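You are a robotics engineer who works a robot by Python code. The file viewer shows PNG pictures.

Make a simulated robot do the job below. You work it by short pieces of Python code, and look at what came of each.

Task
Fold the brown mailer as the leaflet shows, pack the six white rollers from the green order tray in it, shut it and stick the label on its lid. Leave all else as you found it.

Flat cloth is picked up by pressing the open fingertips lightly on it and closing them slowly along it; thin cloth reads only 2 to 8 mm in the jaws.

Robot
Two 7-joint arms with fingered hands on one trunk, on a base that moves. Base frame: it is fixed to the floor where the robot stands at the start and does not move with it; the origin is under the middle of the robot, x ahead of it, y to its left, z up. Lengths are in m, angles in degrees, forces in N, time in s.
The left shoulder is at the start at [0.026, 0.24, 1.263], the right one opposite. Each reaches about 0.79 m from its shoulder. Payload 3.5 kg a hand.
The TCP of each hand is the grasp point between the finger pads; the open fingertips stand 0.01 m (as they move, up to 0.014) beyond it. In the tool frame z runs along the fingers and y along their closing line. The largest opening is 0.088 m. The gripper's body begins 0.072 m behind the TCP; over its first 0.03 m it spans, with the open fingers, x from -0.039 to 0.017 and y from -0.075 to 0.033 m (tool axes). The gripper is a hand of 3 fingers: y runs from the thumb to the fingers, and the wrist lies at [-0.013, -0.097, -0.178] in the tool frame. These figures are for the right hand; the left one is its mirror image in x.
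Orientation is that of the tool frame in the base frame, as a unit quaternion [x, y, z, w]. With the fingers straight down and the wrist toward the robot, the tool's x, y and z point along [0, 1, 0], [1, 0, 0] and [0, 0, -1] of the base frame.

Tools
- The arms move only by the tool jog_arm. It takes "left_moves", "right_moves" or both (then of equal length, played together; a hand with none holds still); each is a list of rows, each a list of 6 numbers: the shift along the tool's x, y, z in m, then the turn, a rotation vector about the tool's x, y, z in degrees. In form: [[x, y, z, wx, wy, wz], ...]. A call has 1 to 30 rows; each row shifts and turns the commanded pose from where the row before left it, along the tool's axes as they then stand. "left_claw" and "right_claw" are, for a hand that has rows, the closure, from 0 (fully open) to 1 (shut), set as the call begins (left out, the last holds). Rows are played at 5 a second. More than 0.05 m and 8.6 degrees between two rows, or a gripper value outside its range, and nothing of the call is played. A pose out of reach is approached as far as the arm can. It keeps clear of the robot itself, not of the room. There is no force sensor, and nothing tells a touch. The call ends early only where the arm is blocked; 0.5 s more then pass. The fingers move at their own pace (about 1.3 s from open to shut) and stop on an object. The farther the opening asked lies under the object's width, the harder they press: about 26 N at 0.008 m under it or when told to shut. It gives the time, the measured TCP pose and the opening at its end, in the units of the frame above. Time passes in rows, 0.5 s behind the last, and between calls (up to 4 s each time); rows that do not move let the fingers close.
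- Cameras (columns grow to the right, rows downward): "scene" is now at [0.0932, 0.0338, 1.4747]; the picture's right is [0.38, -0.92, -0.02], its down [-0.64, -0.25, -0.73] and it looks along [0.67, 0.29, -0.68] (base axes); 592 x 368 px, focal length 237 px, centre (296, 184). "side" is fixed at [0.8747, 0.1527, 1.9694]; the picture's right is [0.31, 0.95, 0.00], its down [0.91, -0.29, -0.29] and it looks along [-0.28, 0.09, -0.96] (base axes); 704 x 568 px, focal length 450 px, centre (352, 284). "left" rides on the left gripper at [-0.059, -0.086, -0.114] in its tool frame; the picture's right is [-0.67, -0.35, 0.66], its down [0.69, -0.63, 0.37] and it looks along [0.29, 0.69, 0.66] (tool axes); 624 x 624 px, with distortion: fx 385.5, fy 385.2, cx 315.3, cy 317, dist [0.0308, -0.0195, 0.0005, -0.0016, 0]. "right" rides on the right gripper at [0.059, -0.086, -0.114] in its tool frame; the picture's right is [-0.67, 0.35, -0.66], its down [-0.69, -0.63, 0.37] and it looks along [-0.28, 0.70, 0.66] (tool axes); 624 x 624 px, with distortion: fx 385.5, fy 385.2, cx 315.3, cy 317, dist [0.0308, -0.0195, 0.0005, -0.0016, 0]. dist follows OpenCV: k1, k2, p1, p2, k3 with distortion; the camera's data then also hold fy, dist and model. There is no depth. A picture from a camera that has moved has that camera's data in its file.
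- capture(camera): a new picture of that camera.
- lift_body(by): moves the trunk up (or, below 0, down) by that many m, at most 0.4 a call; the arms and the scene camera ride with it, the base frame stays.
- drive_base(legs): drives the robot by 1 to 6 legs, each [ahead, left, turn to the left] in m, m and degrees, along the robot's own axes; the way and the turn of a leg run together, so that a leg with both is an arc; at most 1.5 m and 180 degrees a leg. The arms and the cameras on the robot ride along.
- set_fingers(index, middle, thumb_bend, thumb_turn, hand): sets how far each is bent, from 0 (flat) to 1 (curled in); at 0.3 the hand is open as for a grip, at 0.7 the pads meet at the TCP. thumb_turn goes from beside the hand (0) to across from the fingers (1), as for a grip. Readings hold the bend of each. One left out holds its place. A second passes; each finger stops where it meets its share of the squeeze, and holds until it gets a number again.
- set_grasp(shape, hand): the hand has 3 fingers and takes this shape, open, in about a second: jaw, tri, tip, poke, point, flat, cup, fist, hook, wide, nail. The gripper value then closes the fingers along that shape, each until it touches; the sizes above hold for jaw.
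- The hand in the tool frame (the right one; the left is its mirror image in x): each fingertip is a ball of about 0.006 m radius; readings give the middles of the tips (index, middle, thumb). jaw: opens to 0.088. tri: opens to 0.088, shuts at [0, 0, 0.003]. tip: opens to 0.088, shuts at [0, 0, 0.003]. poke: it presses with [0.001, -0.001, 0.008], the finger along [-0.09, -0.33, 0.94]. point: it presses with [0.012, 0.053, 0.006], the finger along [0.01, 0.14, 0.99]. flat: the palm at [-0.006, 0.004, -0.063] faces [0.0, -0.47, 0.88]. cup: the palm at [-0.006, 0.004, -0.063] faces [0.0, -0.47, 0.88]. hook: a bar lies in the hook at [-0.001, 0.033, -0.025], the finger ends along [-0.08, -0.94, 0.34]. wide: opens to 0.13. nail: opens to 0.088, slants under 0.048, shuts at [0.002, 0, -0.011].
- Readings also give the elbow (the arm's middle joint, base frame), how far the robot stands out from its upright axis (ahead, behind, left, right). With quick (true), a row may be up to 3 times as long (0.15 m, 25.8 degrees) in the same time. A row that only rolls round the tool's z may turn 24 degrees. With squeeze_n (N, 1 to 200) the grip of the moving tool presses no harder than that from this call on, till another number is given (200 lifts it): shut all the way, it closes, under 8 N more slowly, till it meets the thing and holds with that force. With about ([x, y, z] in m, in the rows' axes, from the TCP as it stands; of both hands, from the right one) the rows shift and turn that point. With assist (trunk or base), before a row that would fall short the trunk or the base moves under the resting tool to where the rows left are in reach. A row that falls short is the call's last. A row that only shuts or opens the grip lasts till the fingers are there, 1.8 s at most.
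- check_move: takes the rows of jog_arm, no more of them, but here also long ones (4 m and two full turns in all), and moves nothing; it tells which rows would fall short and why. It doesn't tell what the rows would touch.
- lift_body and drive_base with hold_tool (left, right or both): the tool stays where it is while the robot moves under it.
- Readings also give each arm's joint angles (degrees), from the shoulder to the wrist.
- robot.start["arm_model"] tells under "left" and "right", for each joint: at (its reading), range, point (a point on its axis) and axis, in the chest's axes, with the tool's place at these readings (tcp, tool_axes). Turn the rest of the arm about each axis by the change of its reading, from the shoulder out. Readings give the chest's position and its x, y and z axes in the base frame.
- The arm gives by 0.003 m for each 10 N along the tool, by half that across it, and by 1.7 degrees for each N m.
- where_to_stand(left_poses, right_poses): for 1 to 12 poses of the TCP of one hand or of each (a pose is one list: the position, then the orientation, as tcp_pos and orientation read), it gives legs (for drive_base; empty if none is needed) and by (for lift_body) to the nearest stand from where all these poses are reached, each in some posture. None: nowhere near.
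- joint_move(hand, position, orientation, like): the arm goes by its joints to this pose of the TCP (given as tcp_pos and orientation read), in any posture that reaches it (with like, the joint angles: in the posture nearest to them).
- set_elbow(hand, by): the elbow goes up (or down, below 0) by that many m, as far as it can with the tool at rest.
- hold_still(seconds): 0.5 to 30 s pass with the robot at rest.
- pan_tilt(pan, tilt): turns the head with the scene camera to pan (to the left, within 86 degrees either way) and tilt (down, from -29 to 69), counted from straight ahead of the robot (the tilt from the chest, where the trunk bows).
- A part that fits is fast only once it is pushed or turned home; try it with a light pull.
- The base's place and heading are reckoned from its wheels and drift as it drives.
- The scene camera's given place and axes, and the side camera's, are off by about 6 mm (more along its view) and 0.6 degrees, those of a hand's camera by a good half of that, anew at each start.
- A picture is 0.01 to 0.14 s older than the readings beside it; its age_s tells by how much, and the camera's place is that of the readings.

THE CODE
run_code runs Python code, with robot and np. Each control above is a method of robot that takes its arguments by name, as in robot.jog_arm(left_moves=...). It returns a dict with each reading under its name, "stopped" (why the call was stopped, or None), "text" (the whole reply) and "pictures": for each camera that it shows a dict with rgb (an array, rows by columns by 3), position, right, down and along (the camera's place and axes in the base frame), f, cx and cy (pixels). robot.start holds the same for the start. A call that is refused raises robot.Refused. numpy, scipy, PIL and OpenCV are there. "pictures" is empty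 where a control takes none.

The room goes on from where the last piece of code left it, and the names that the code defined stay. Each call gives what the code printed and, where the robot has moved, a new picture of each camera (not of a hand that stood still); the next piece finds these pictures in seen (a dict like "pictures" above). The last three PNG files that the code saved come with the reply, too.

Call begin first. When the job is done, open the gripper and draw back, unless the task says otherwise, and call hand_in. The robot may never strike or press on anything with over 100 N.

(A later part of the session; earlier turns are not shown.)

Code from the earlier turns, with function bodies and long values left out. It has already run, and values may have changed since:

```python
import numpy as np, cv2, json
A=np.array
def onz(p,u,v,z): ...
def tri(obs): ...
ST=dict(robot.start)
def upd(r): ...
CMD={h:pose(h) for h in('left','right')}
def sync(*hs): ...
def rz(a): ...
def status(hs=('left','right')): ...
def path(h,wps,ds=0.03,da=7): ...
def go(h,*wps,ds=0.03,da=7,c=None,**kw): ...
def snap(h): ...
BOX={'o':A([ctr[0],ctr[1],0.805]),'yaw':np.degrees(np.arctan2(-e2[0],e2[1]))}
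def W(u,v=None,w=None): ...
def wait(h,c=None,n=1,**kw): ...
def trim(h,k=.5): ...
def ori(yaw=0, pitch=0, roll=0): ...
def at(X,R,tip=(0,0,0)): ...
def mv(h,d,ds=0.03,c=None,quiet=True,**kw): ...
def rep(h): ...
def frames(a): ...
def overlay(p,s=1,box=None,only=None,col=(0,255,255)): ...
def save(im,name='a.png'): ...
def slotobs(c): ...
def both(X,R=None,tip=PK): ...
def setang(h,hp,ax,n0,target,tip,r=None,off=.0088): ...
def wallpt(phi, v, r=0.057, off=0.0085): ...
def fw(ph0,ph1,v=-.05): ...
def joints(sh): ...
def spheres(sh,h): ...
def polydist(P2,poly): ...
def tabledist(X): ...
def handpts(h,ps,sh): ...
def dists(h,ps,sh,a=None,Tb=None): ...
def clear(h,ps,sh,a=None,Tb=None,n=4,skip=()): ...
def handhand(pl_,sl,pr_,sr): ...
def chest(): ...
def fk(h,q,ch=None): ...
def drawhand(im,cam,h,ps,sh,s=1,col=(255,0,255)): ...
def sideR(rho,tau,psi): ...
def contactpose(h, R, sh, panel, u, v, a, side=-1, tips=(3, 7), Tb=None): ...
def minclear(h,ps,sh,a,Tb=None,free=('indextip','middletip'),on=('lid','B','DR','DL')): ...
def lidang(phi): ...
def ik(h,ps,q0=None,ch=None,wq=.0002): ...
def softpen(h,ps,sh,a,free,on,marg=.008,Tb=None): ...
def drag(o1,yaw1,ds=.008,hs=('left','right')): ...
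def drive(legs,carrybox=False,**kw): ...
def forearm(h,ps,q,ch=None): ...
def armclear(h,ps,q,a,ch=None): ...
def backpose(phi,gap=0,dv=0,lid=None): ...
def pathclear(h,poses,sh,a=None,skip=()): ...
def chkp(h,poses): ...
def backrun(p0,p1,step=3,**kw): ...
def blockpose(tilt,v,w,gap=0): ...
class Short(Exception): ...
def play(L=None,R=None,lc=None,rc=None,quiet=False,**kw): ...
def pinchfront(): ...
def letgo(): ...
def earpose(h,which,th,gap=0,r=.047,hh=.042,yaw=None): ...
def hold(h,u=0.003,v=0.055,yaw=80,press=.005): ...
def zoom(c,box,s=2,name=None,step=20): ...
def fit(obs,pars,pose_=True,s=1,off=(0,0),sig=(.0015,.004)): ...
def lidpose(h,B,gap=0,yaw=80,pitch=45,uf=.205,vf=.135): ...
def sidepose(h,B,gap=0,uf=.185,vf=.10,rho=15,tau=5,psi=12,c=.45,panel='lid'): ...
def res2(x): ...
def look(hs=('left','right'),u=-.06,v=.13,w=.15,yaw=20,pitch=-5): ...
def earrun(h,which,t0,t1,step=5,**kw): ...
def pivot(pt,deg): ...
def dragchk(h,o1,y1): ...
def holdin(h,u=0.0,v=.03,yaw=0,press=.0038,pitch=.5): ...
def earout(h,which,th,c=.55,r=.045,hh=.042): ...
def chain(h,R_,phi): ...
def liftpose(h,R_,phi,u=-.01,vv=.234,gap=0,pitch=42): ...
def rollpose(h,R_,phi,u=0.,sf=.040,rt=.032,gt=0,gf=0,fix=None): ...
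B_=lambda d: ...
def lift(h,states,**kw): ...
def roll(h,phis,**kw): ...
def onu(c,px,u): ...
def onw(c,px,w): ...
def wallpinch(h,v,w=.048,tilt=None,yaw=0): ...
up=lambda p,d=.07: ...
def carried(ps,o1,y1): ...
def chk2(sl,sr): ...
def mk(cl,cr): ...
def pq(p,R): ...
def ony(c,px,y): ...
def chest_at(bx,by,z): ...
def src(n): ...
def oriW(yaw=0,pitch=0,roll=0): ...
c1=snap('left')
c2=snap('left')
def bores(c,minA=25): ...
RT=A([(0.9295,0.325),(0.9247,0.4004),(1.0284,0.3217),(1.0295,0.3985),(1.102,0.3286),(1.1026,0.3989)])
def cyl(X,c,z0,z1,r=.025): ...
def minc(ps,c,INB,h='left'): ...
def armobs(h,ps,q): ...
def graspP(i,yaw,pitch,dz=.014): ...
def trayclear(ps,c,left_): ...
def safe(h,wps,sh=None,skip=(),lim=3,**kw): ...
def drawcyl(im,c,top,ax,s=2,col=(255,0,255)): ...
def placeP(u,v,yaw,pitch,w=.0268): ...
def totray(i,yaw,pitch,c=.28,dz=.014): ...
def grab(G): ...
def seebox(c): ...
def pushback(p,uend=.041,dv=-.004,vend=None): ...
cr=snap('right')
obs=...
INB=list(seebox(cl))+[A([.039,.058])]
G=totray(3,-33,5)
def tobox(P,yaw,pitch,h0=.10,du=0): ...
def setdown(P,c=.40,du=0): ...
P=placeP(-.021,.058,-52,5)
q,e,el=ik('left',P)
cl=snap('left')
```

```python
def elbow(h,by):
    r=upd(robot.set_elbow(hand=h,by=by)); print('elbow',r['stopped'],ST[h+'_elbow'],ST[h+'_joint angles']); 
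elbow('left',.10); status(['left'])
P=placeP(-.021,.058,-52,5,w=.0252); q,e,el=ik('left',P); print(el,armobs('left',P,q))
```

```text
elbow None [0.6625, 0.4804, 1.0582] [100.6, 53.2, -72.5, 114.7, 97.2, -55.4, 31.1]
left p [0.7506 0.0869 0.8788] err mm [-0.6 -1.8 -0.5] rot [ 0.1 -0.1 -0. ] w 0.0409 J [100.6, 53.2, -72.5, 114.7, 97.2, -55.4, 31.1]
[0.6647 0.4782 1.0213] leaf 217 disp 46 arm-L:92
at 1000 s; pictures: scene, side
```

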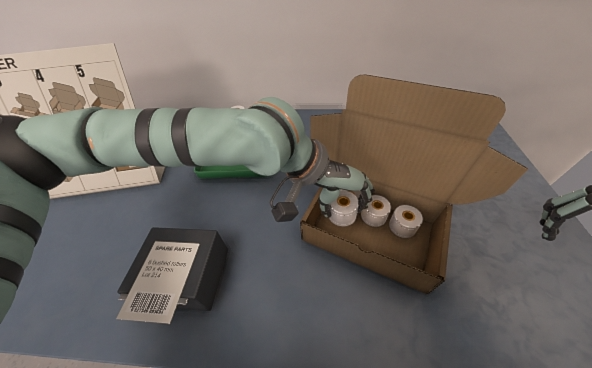

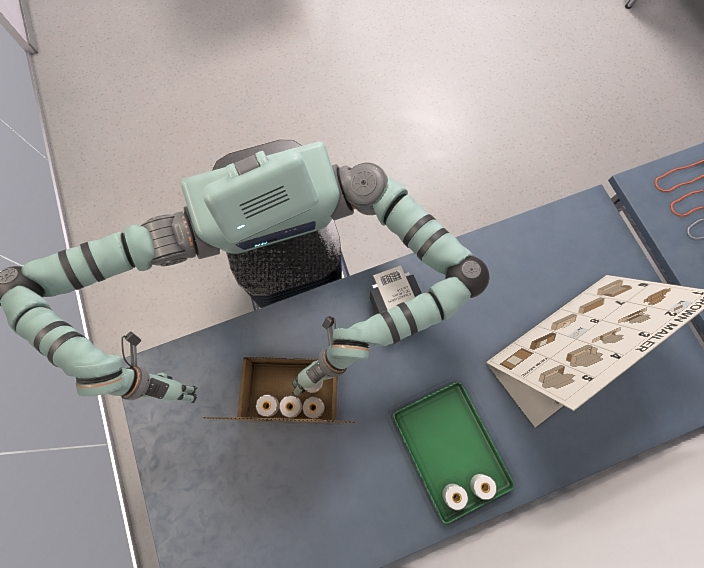

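```python
setdown(P); cl=snap('left'); print(seebox(cl),ST['left_elbow'])
RT[4]=(1.100,.3295); RT[5]=(1.1003,.400)
safe('left',[at([-.04,.19,.125],ori(-10,8)),(A([1.0,.33,.925]),oriW(0,10))],.3,c=.3,quiet=True)
for i in(4,5):
  for yaw,pitch in((0,8),(0,10),(0,12),(-10,12)):
    G=graspP(i,yaw,pitch,.015); print(i,yaw,pitch,chkp('left',path('left',[up(G,.06),G]))[:200])
cl=snap('left'); print([(b,onz(cl,b[0],b[1],.8432).round(4)[:2].tolist()) for b in bores(cl)],ST['left_elbow'])
```

```text
l cmd [-20.6  55.8  25.2] err [ 1.7  0.7 -0.2] tips [[-8.2, 34.9, 24.3], [4.6, 40.9, 24.8], [-37.2, 79.7, 18.9]] bend [0.53, 0.52, 0.49, 1.0]
l cmd [-20.6  55.8  25.2] err [ 0.4 -0.8  0.3] tips [[-4.0, 25.6, 25.3], [6.6, 34.9, 26.2], [-40.7, 81.6, 19.5]] bend [0.46, 0.46, 0.45, 0.99]
[[ 0.0375 -0.0523]
 [ 0.0377  0.0052]
 [ 0.0387  0.0575]
 [-0.0204  0.0608]] [0.656, 0.4803, 1.082]
clear thumbtip-L2:46 at 1/16
4 0 8 left hand would fall short: row 5 (row 5: the arm is stretched; short by 0.01 m and 0.0 degrees; the last pose is in reach with the trunk moved by -0.1 m; with assist the robot looks for a place from 
4 0 10 every row is in reach
4 0 12 every row is in reach
4 -10 12 every row is in reach
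5 0 8 left hand would fall short: row 5 (row 5: the arm is stretched; short by 0.007 m and 0.0 degrees; the last pose is in reach with the trunk moved by -0.1 m; with assist the robot looks for a place from
5 0 10 every row is in reach
5 0 12 every row is in reach
5 -10 12 left hand would fall short: row 6 (row 6: the arm is stretched; short by 0.01 m and 0.0 degrees; the last pose is in reach with the trunk moved by -0.1 m; with assist the robot looks for a place from 
[((299.2, 400.3, 350), [1.1036, 0.4018]), ((367.9, 335.5, 463), [1.103, 0.3299])] [0.6405, 0.5147, 1.0813]
at 1010 s; pictures: scene, left, side
```

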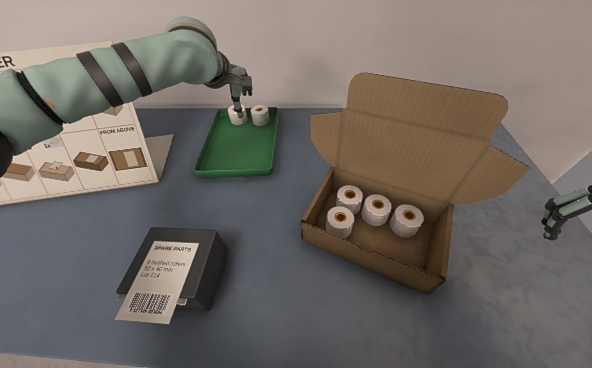

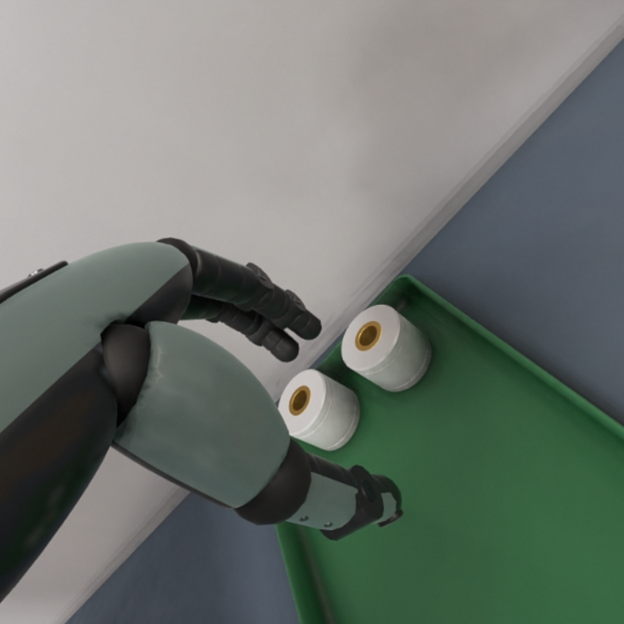

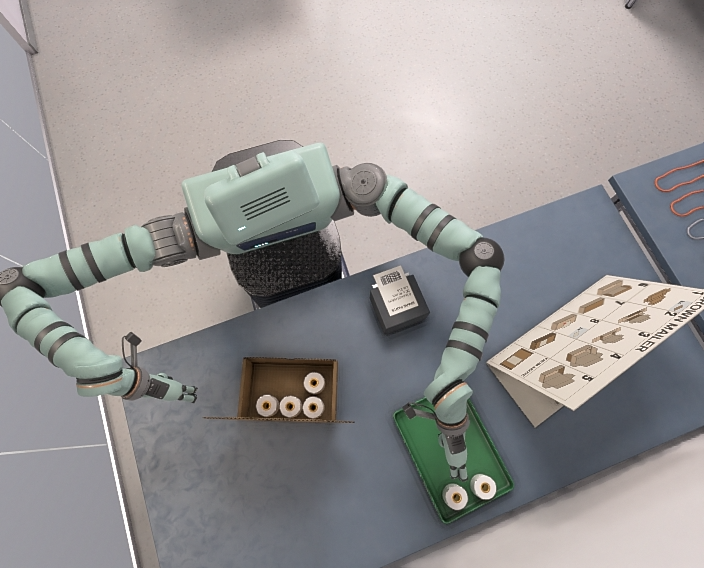

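```python
for px in((408,277),(375,304),(330,349)): print(onz(cl,*px,.825).round(3))
print(tri([(cl,408,276),(c2,430,125),(c1,331,254)]))
drive([[.015,0,0]])
for i in(4,5):
  for yaw,pitch in((0,6),(0,8)):
    G=graspP(i,yaw,pitch,.015); print(i,yaw,pitch,chkp('left',path('left',[up(G,.06),G]))[:100])
cl=snap('left'); print([(b,onz(cl,b[0],b[1],.8432).round(4)[:2].tolist()) for b in bores(cl)],ST['left_elbow'])
for pitch in(8,10):
  print([minc(placeP(-.021,v,-52,pitch),.40,INB+[(-.0204,v+.0585)]) for v in(.002,-.055)])
```

```text
[1.14  0.285 0.825]
[1.145 0.318 0.825]
[1.144 0.37  0.825]
(array([1.1403, 0.2861, 0.8278]), [0.0026, 0.0004, 0.003])
base [ 0.2839  0.1128 -0.    ] None
4 0 6 every row is in reach
4 0 8 every row is in reach
5 0 6 every row is in reach
5 0 8 every row is in reach
[((303.9, 417.8, 420), [1.1027, 0.4014]), ((376.6, 350.9, 546), [1.1021, 0.3298])] [0.655, 0.5136, 1.0834]
[(np.float64(6.3), 'thumb', 'roller3'), (np.float64(6.3), 'thumb', 'roller3')]
[(np.float64(6.2), 'thumb', 'roller3'), (np.float64(6.2), 'thumb', 'roller3')]
at 1011 s; pictures: scene, right, left, side
```

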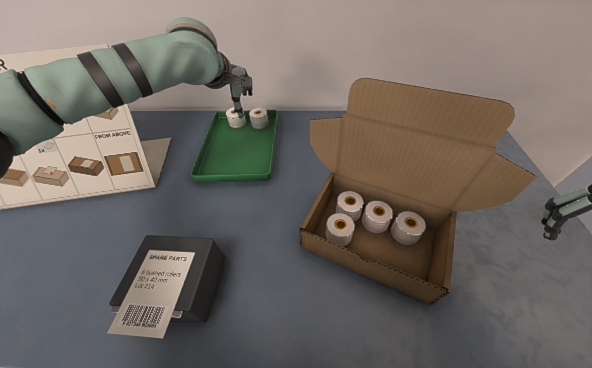

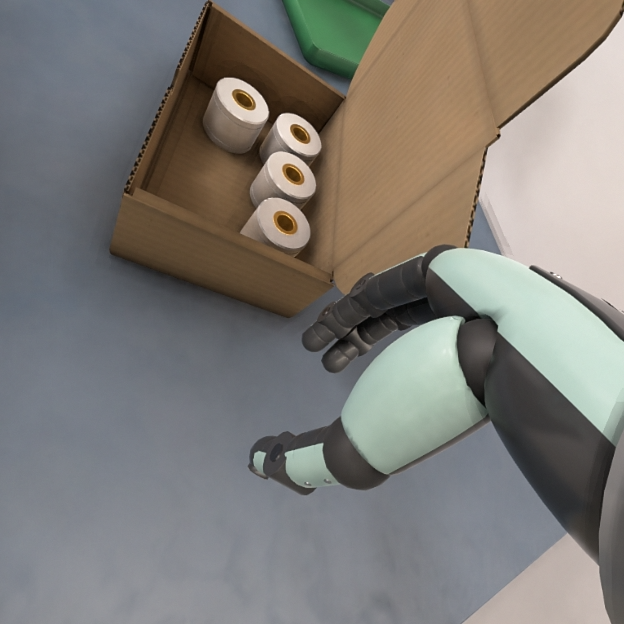

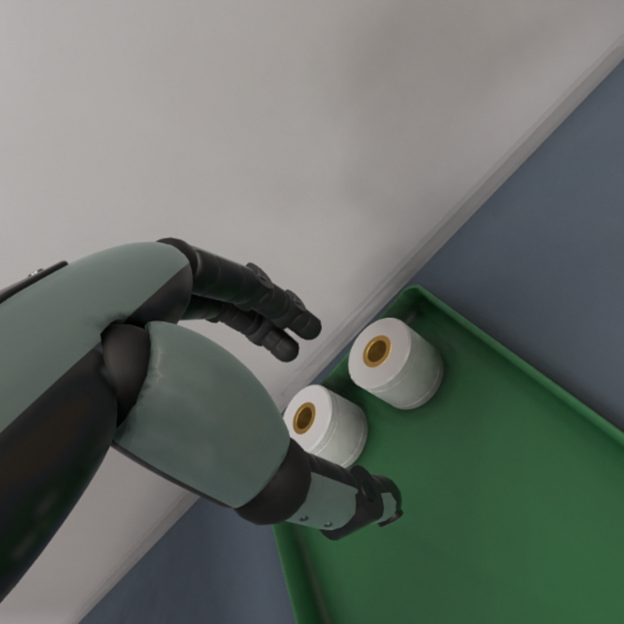

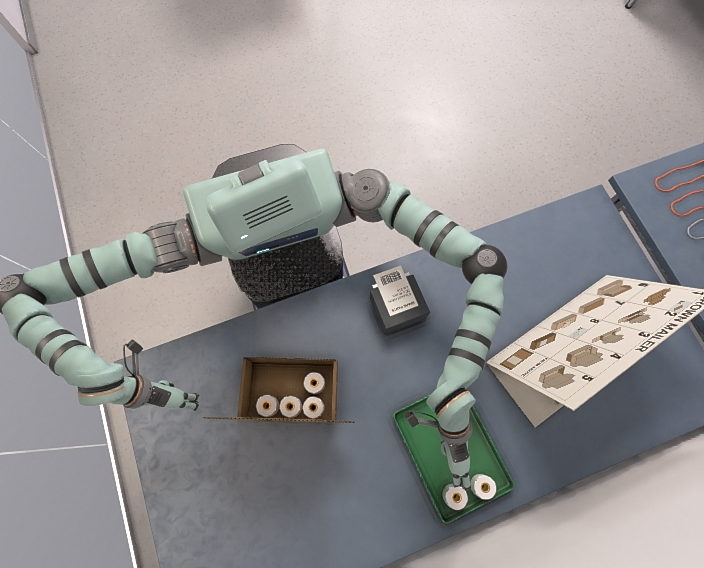

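```python
mv('right',[-.02,-.015,0])
def overfar(i,c=.35):
    G=graspP(i,0,10,.013)
    safe('left',[(A([G[0][0]-.02,G[0][1],.91]),G[1]),up(G,.055)],c,c=c,quiet=True); trim('left')
    go('left',up(G,.03),ds=.015,quiet=True); trim('left')
    cl=snap('left'); b=[onz(cl,b[0],b[1],.8432) for b in bores(cl,600)]; b=min(b,key=lambda x:np.linalg.norm(x[:2]-RT[i]))
    print('seen',b.round(4),'was',RT[i],'elbow',ST['left_elbow']); status(['left'])
    if np.linalg.norm(b[:2]-RT[i])>.005: raise Short()
    RT[i]=b[:2]; G=graspP(i,0,10,.013); X,r,N=handpts('left',G,c); print(X[N.index('indextip')].round(4),X[N.index('middletip')].round(4),armobs('left',G,ik('left',G)[0])); return G
RT[4]=(1.1015,.3298); G=overfar(4)
```

```text
clear thumbtip-table:71 at 4/5
seen [1.1    0.3275 0.8432] was [1.1015 0.3298] elbow [0.6964, 0.4315, 1.0353]
left p [1.1009 0.3274 0.8607] err mm [-0.3 -0.7  0.3] rot [ 0. -0. -0.] w 0.058 J [100.0, 42.4, -74.8, 44.8, 82.1, -53.4, 48.1]
[1.1344 0.3225 0.8328] [1.1348 0.3355 0.8333] leaf 146 disp 56 arm-table:146
at 1015 s; pictures: scene, right, left, side
```

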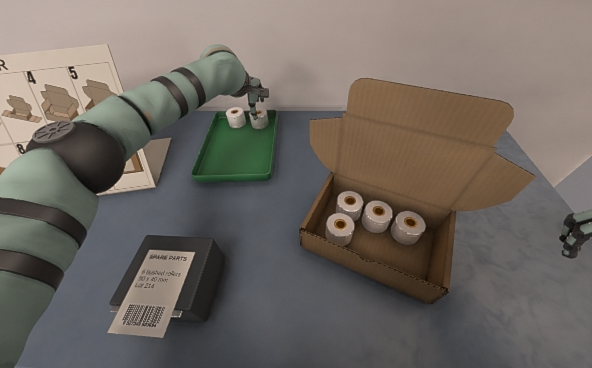

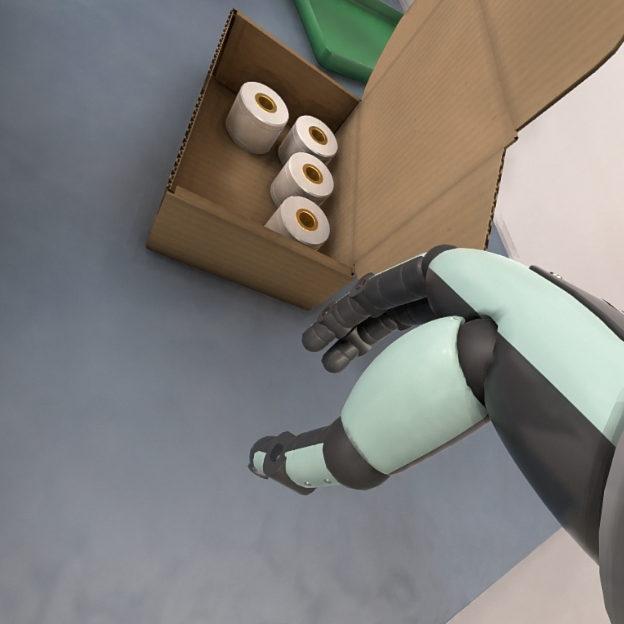

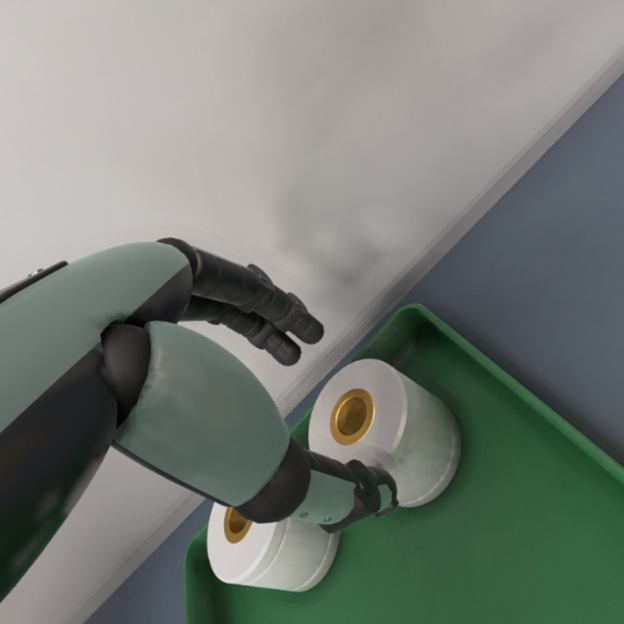

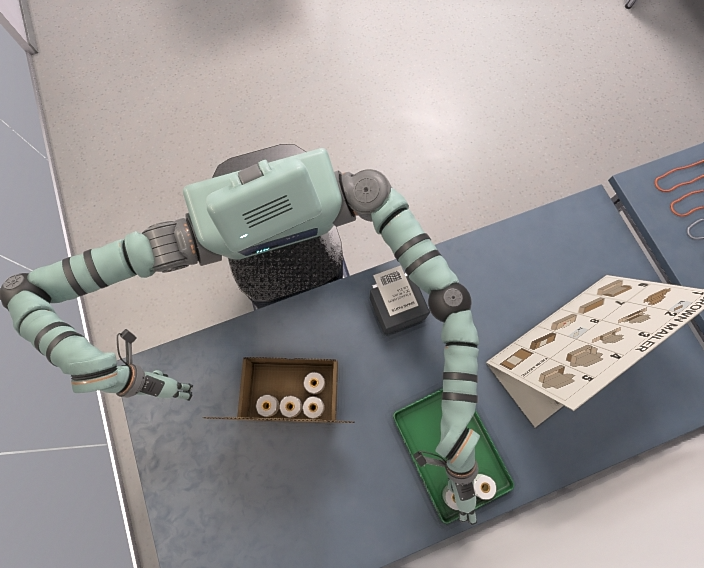

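```python
grab(G)
cr=snap('right'); print(seebox(cr))
P=placeP(-.021,.002,-52,10,w=.0275); tobox(P,-52,10)
if ST['left_elbow'][2]<1.07: elbow('left',1.09-ST['left_elbow'][2])
go('left',up(P,.05),ds=.015); cl=snap('left'); print(seebox(cl),ST['left_elbow']); save(overlay(cl,2),'b.png')
```

```text
left p [1.1005 0.3259 0.8299] err mm [ 0.5 -0.6 -0.3] rot [-0.1  0.   0.1] w 0.0433 J [97.4, 41.0, -75.1, 44.0, 79.3, -50.3, 48.7]
left p [1.1009 0.325  0.9017] err mm [ 0.9 -1.5  1.5] rot [-0.  -0.1  0.1] w 0.0417 J [103.6, 43.1, -74.3, 44.4, 85.7, -57.6, 47.3]
[[-0.0472 -0.0657]
 [ 0.0391 -0.0552]]
clear thumbtip-L2:45 at 16/20
[0.6855, 0.4463, 1.0879] [109.0, 49.0, -71.4, 117.5, 93.7, -54.9, 44.4]
left p [0.7339 0.0357 0.8829] err mm [ 1.3 -0.2  2.9] rot [-0.1  0.1  0. ] w 0.0413 J [102.9, 46.9, -73.7, 118.5, 83.7, -52.8, 46.4]
[[ 0.0474 -0.0184]
 [-0.0194  0.0584]
 [ 0.0387  0.0623]] [0.6926, 0.4468, 1.0562]
at 1026 s; pictures: scene, left, side, a.png, b.png
```

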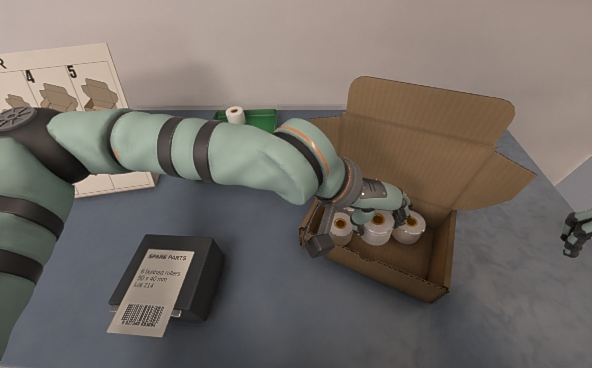

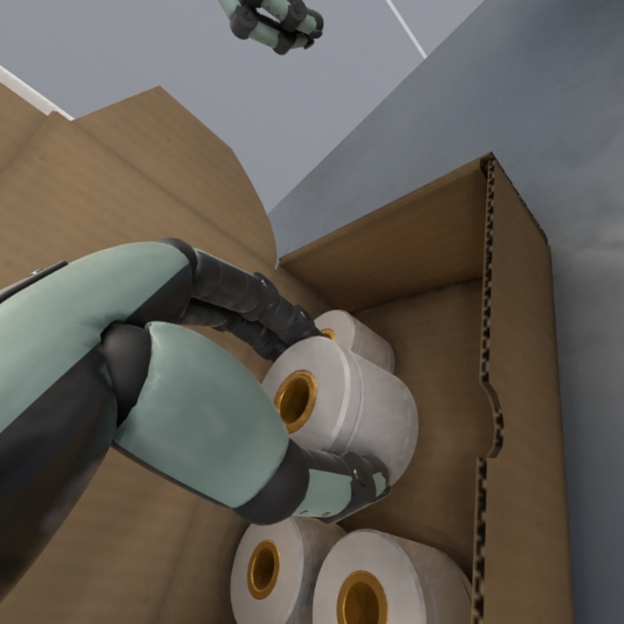

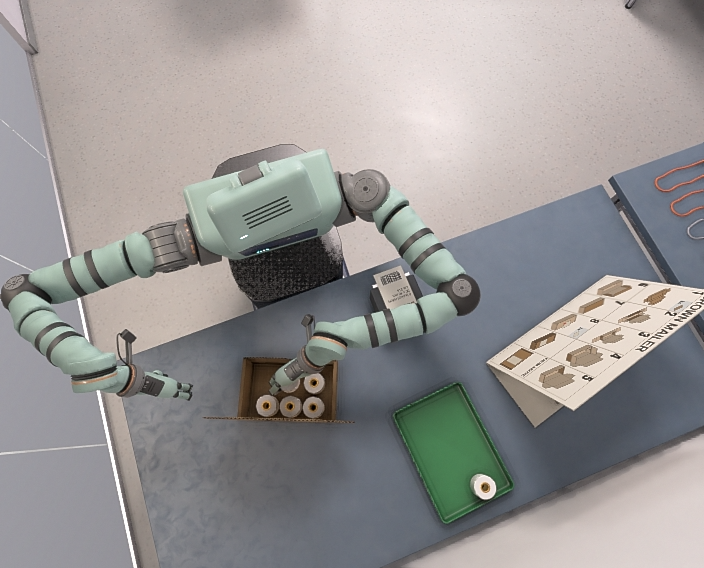

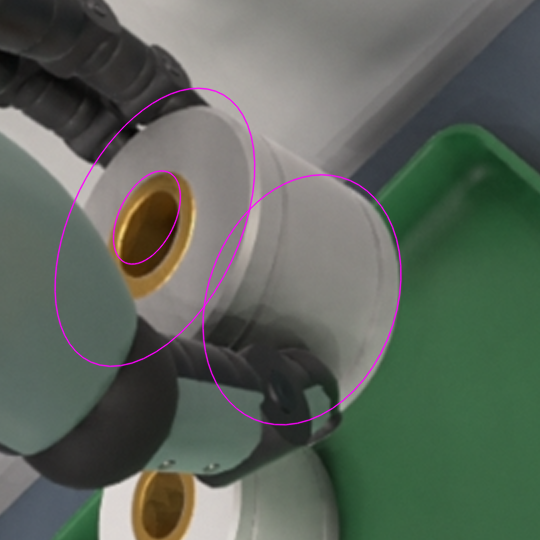

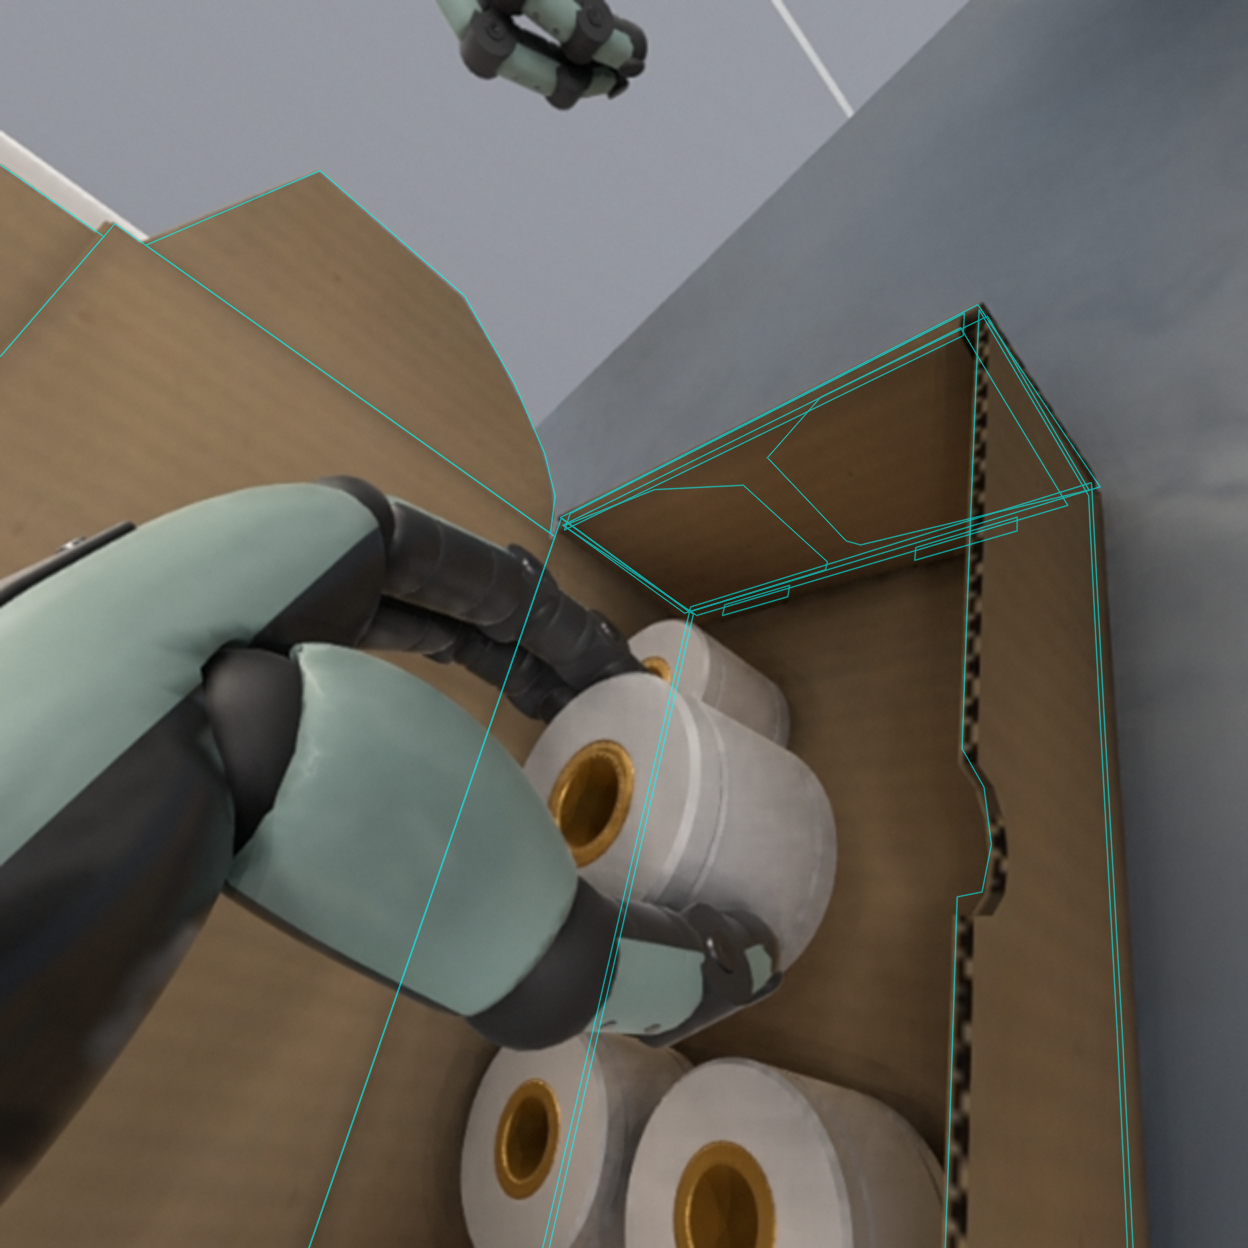

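```python
setdown(P); cl=snap('left'); print(seebox(cl),ST['left_elbow'])
safe('left',[at([-.04,.19,.125],ori(-10,8)),(A([1.0,.38,.925]),oriW(0,10))],.35,c=.35,quiet=True)
RT[5]=(1.101,.400); G=overfar(5)
```

```text
l cmd [-20.6  -0.2  27.5] err [-0.2  0.4  0.9] tips [[-9.5, -21.8, 30.0], [2.2, -15.0, 29.9], [-38.8, 24.0, 20.2]] bend [0.53, 0.52, 0.51, 1.0]
l cmd [-20.6  -0.2  27.5] err [-0.2  0.4  0.4] tips [[-5.3, -28.9, 28.9], [6.0, -19.7, 30.6], [-41.5, 26.1, 19.4]] bend [0.46, 0.46, 0.46, 0.99]
[[ 0.0387 -0.0498]
 [-0.0188  0.006 ]
 [-0.0185  0.0595]
 [ 0.0394  0.064 ]] [0.6844, 0.448, 1.0862]
clear thumbtip-L2:46 at 2/17
clear thumbtip-table:71 at 4/5
seen [1.1007 0.3989 0.8432] was [1.101 0.4  ] elbow [0.6885, 0.461, 1.0303]
left p [1.1012 0.4005 0.862 ] err mm [0.1 0.7 0.9] rot [ 0.1 -0.   0. ] w 0.0572 J [97.0, 47.6, -72.1, 41.9, 87.9, -50.4, 35.4]
[1.135  0.3939 0.8328] [1.1355 0.4069 0.8333] leaf 92 disp 53 arm-table:146
at 1039 s; pictures: scene, left, side
```

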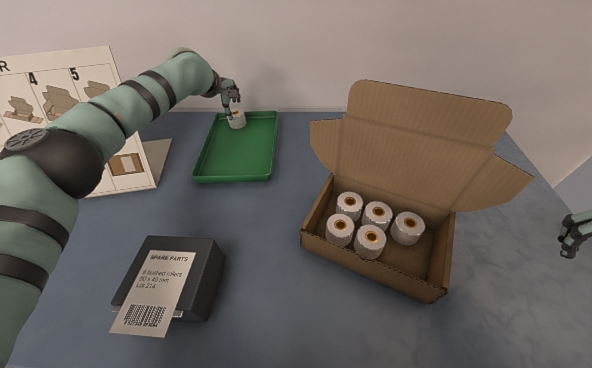

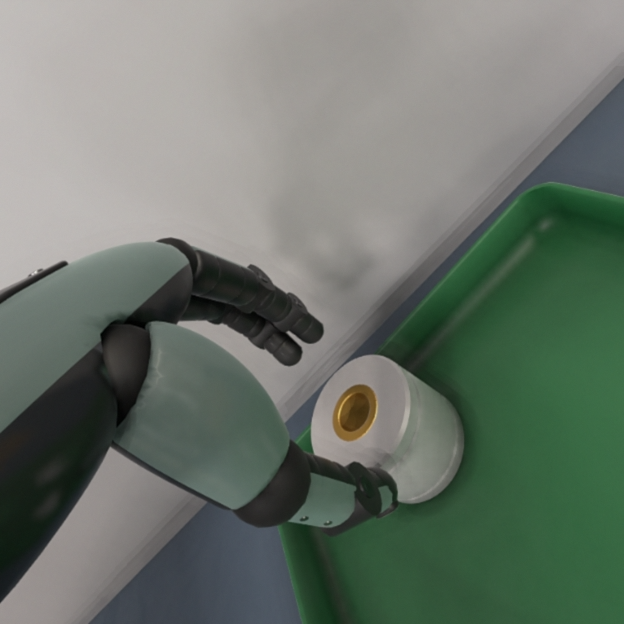

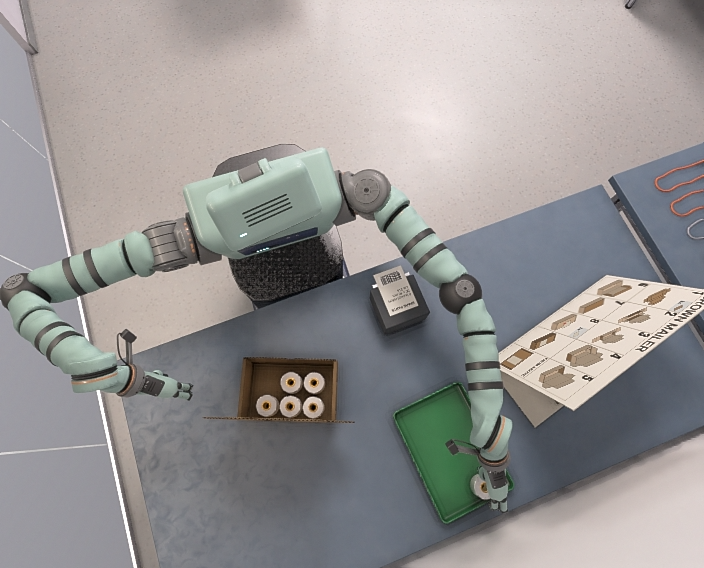

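```python
grab(G)
P=placeP(-.021,-.0545,-52,10,w=.0278); print(minc(P,.40,INB+[(-.019,.005)])); tobox(P,-52,10)
if ST['left_elbow'][2]<1.07: elbow('left',1.09-ST['left_elbow'][2])
go('left',up(P,.05),ds=.015); cl=snap('left'); print(seebox(cl),ST['left_elbow'])
```

```text
left p [1.0992 0.3966 0.8301] err mm [-1.5 -1.3 -0.1] rot [0.1 0.  0.1] w 0.0442 J [94.3, 46.1, -72.3, 41.2, 85.4, -47.0, 35.7]
left p [1.1011 0.3977 0.8992] err mm [ 0.4 -0.2 -1. ] rot [ 0.  -0.1  0. ] w 0.0435 J [101.2, 48.8, -72.4, 42.1, 91.2, -54.9, 35.5]
(np.float64(7.1), 'middle', 'roller0')
clear thumbtip-L2:45 at 17/23
[0.6969, 0.3903, 1.0879] [110.8, 38.3, -72.1, 113.8, 87.3, -57.6, 53.9]
left p [ 0.711  -0.0158  0.8803] err mm [-2.9  1.6 -0. ] rot [-0.3 -0.5 -0.2] w 0.0422 J [104.3, 36.9, -74.8, 115.2, 77.5, -56.1, 55.6]
[[ 0.047  -0.0775]
 [-0.0196  0.0029]
 [ 0.0376  0.0066]] [0.7028, 0.3977, 1.0498]
at 1050 s; pictures: scene, left, side, a.png
```

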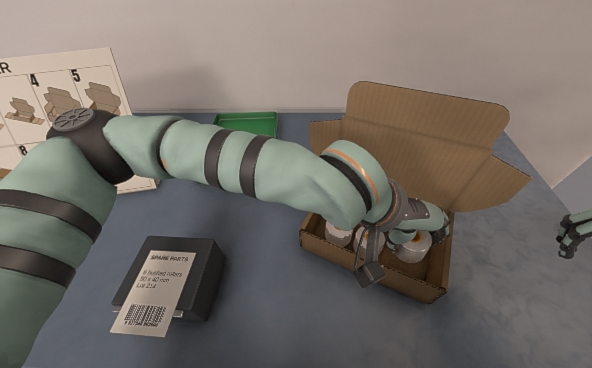

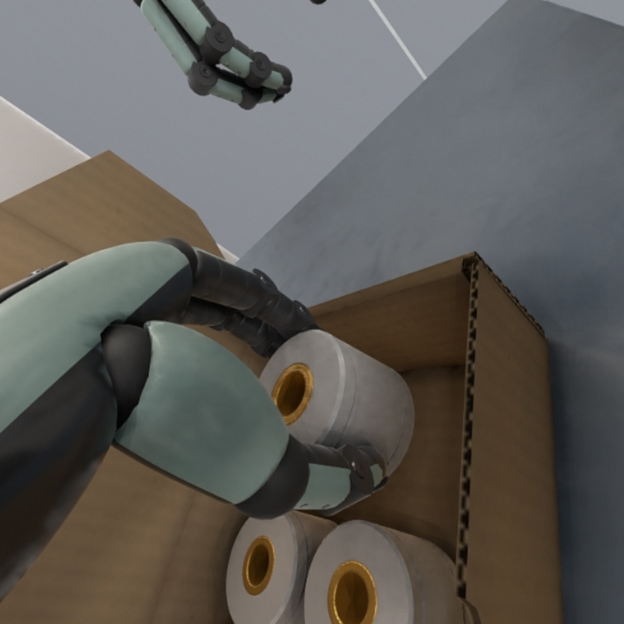

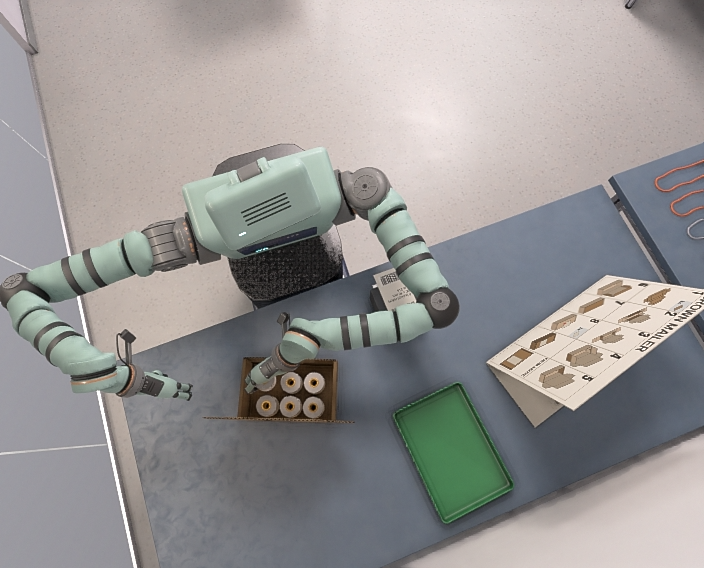

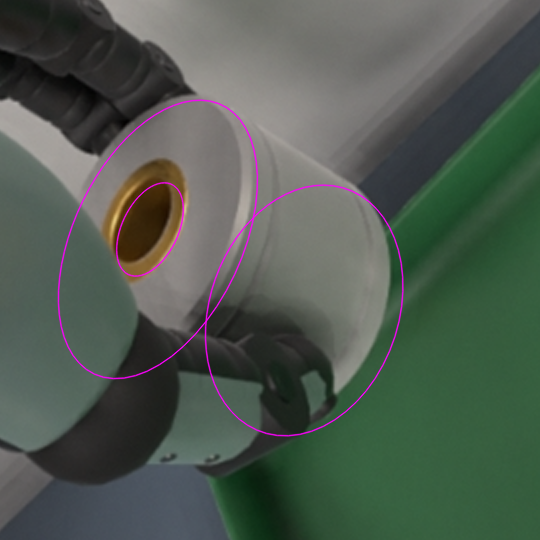

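```python
setdown(P); safe('left',[at([-.05,.10,.16],ori(-20,0))],.4); cl=snap('left'); cs=snap('side'); print(seebox(cl),ST['left_elbow'])
save(overlay(cl,2),'a.png')
```

```text
l cmd [-20.6 -56.7  27.8] err [-0.1 -1.8 -0.2] tips [[-8.6, -83.5, 28.5], [5.4, -75.4, 29.5], [-37.5, -37.1, 19.9]] bend [0.51, 0.49, 0.51, 1.0]
l cmd [-20.6 -56.7  27.8] err [ 0.  -1.7 -0.2] tips [[-4.5, -87.4, 29.6], [7.4, -78.4, 29.8], [-40.6, -32.9, 18.5]] bend [0.45, 0.45, 0.45, 0.99]
clear middle-lid:52 at 0/6
left p [0.7373 0.1414 0.9614] err mm [-0.7  1.2 -1.1] rot [-0.1 -0.3 -0. ] w 0.0544 J [121.6, 63.7, -77.5, 127.9, 102.0, -74.5, 80.5]
[[ 0.0396 -0.0509]
 [-0.017   0.0053]
 [ 0.0398  0.0065]
 [-0.0184  0.0614]
 [ 0.0405  0.0626]] [0.638, 0.5006, 1.1547]
at 1057 s; pictures: scene, left, side, a.png
```

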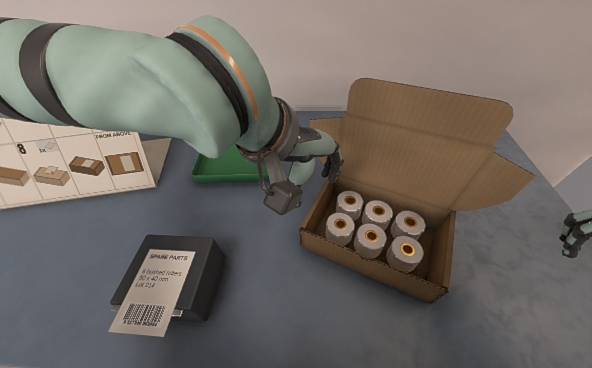

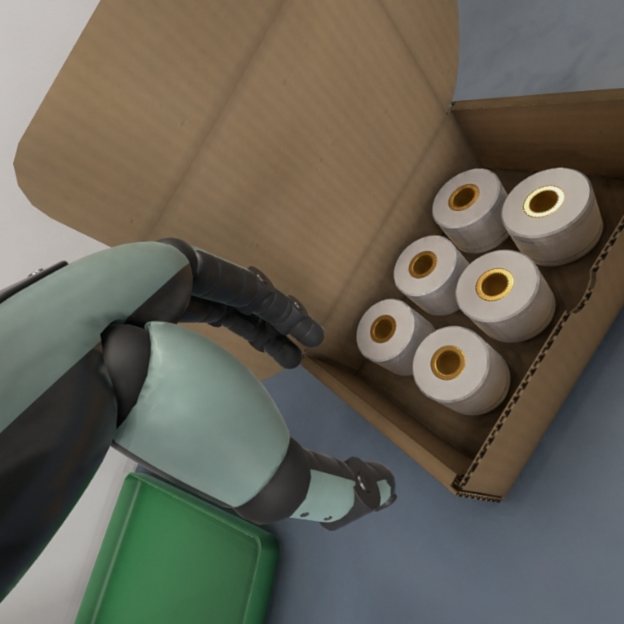

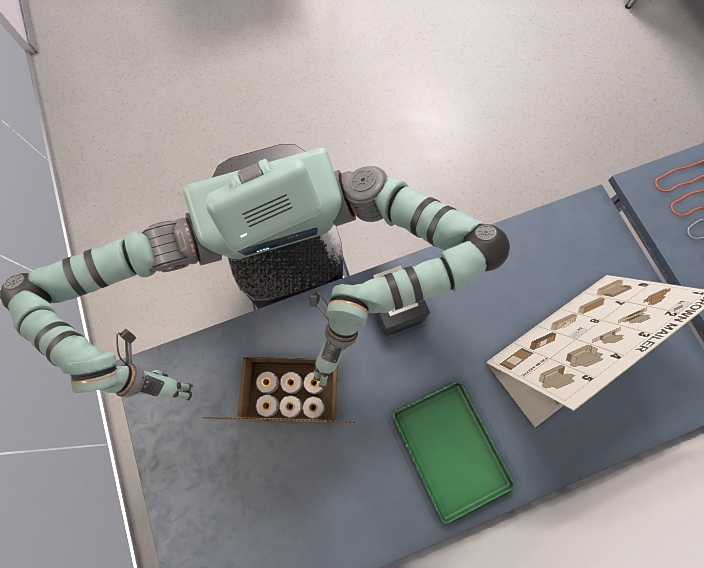

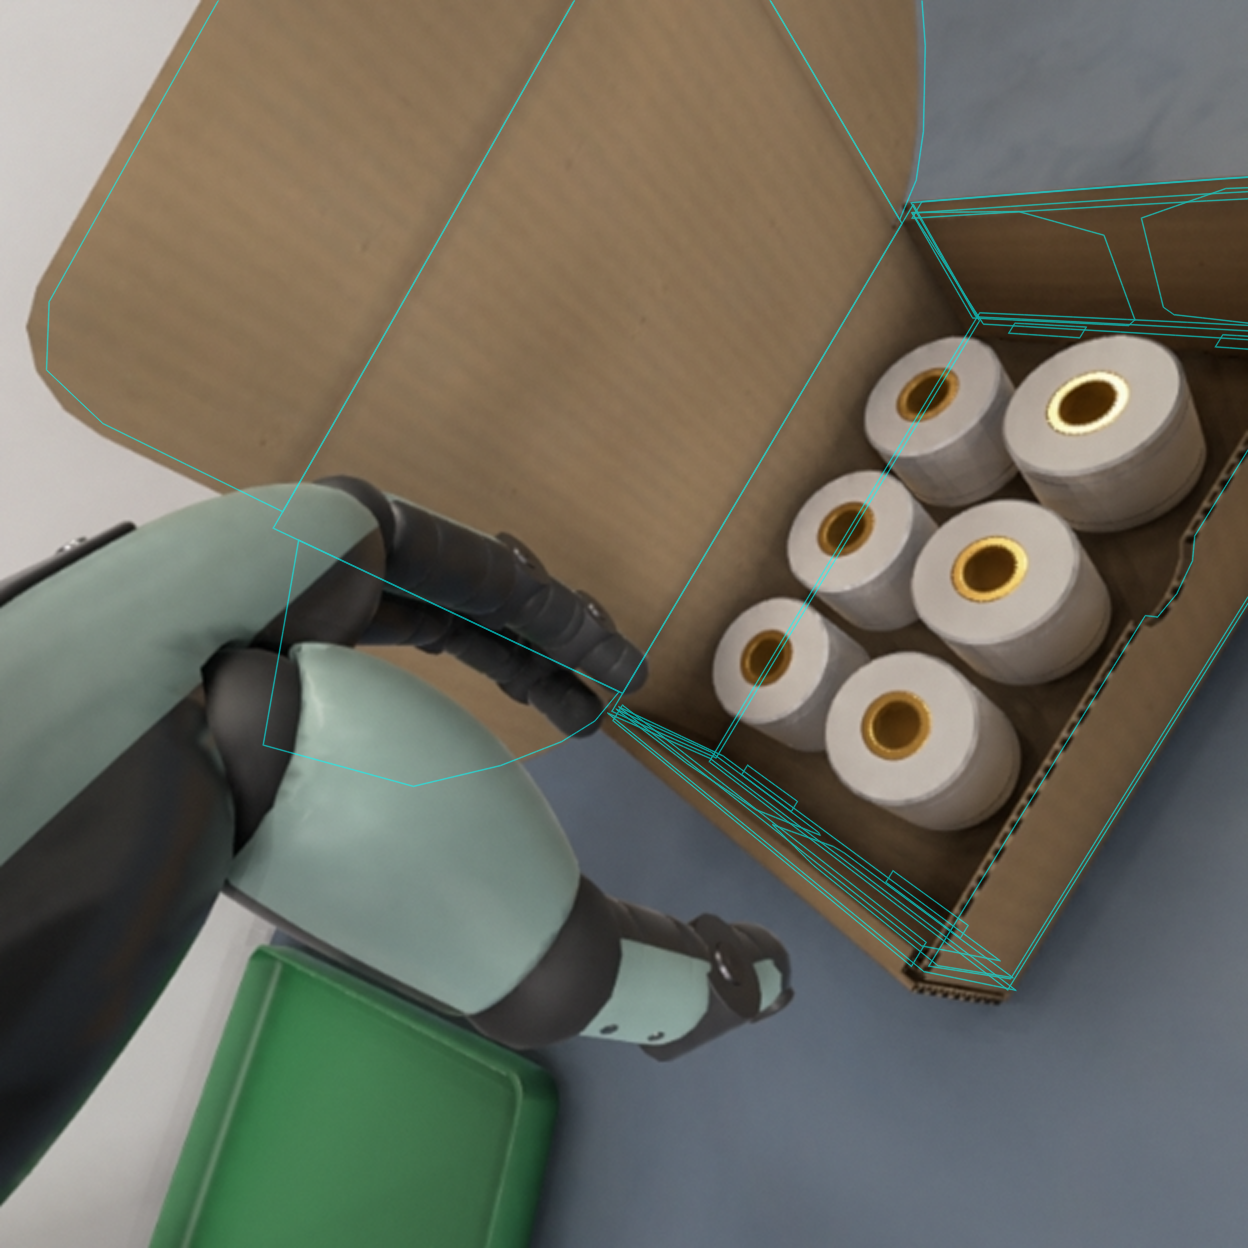

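```python
ROLL=[(.038,-.053),(.038,.004),(.039,.06),(-.02,-.056),(-.019,.003),(-.02,.059)]
drive([[-.069,0,0]])
r=upd(robot.lift_body(by=.08)); print(r['stopped']); sync()
b=A(ST['robot x, y, heading']); tgt=W([-.57,0,0])[:2]; d=rz(-b[2]).apply([*(tgt-b[:2]),0]); print(d)
drive([[d[0],d[1],0],[0,0,BOX['yaw']-b[2]]]); upd(robot.pan_tilt(pan=0,tilt=30))
status(); print(ST['chest position'],ST['left_elbow'],ST['right_elbow']); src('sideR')
```

```text
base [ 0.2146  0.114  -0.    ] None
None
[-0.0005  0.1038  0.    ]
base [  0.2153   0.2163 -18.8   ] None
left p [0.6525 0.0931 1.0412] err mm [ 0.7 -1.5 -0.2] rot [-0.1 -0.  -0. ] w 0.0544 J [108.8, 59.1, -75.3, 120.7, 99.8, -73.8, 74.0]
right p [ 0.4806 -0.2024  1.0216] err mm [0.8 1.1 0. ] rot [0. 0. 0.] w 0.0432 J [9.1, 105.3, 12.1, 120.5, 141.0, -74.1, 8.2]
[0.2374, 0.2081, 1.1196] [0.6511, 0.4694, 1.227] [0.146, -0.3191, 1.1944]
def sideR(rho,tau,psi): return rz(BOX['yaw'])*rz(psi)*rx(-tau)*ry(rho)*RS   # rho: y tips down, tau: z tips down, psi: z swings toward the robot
at 1064 s; pictures: scene, right, left, side
```

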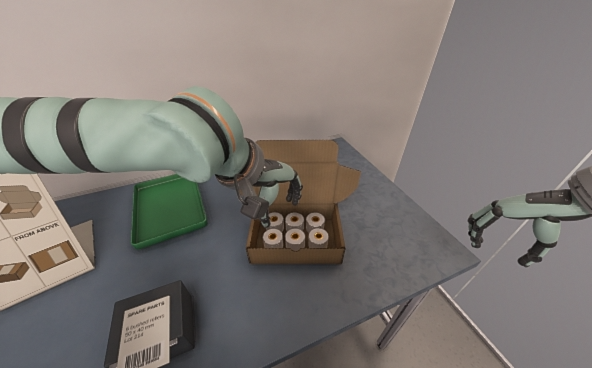

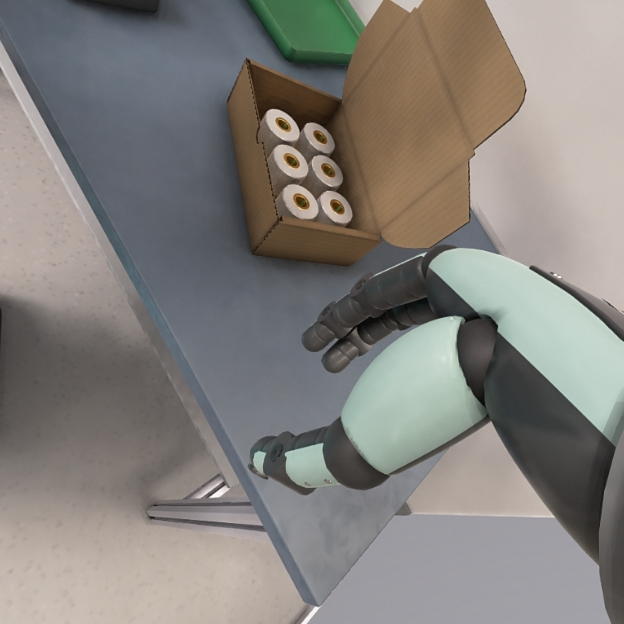

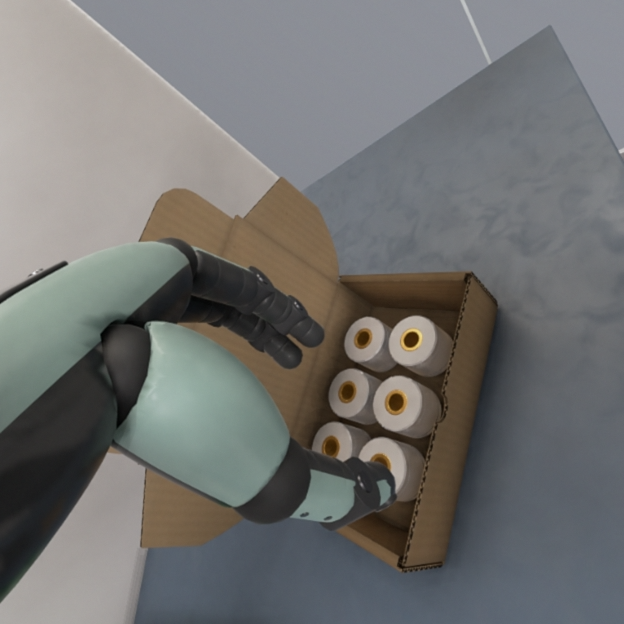

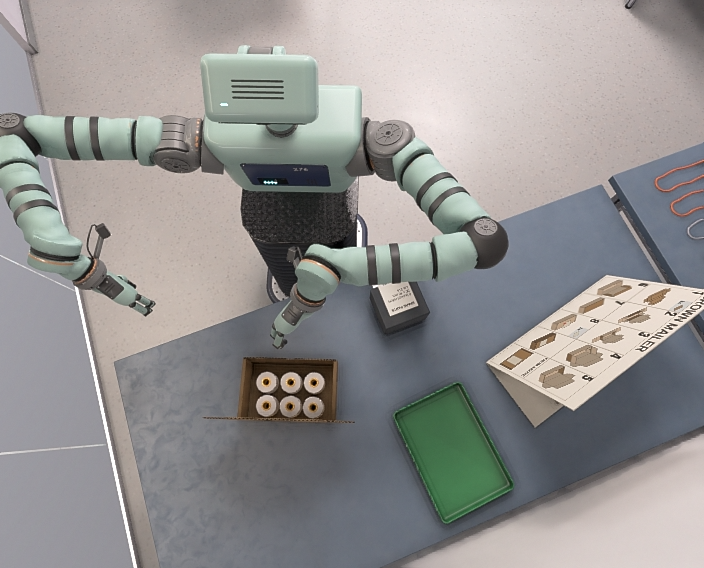

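```python
cl=snap('left');cr=snap('right')
save(overlay(cl,2,(100,140,560,624)),'a.png'); save(overlay(cr,2,(180,0,560,300)),'b.png')
```

```text
at 1064 s; pictures: a.png, b.png
```

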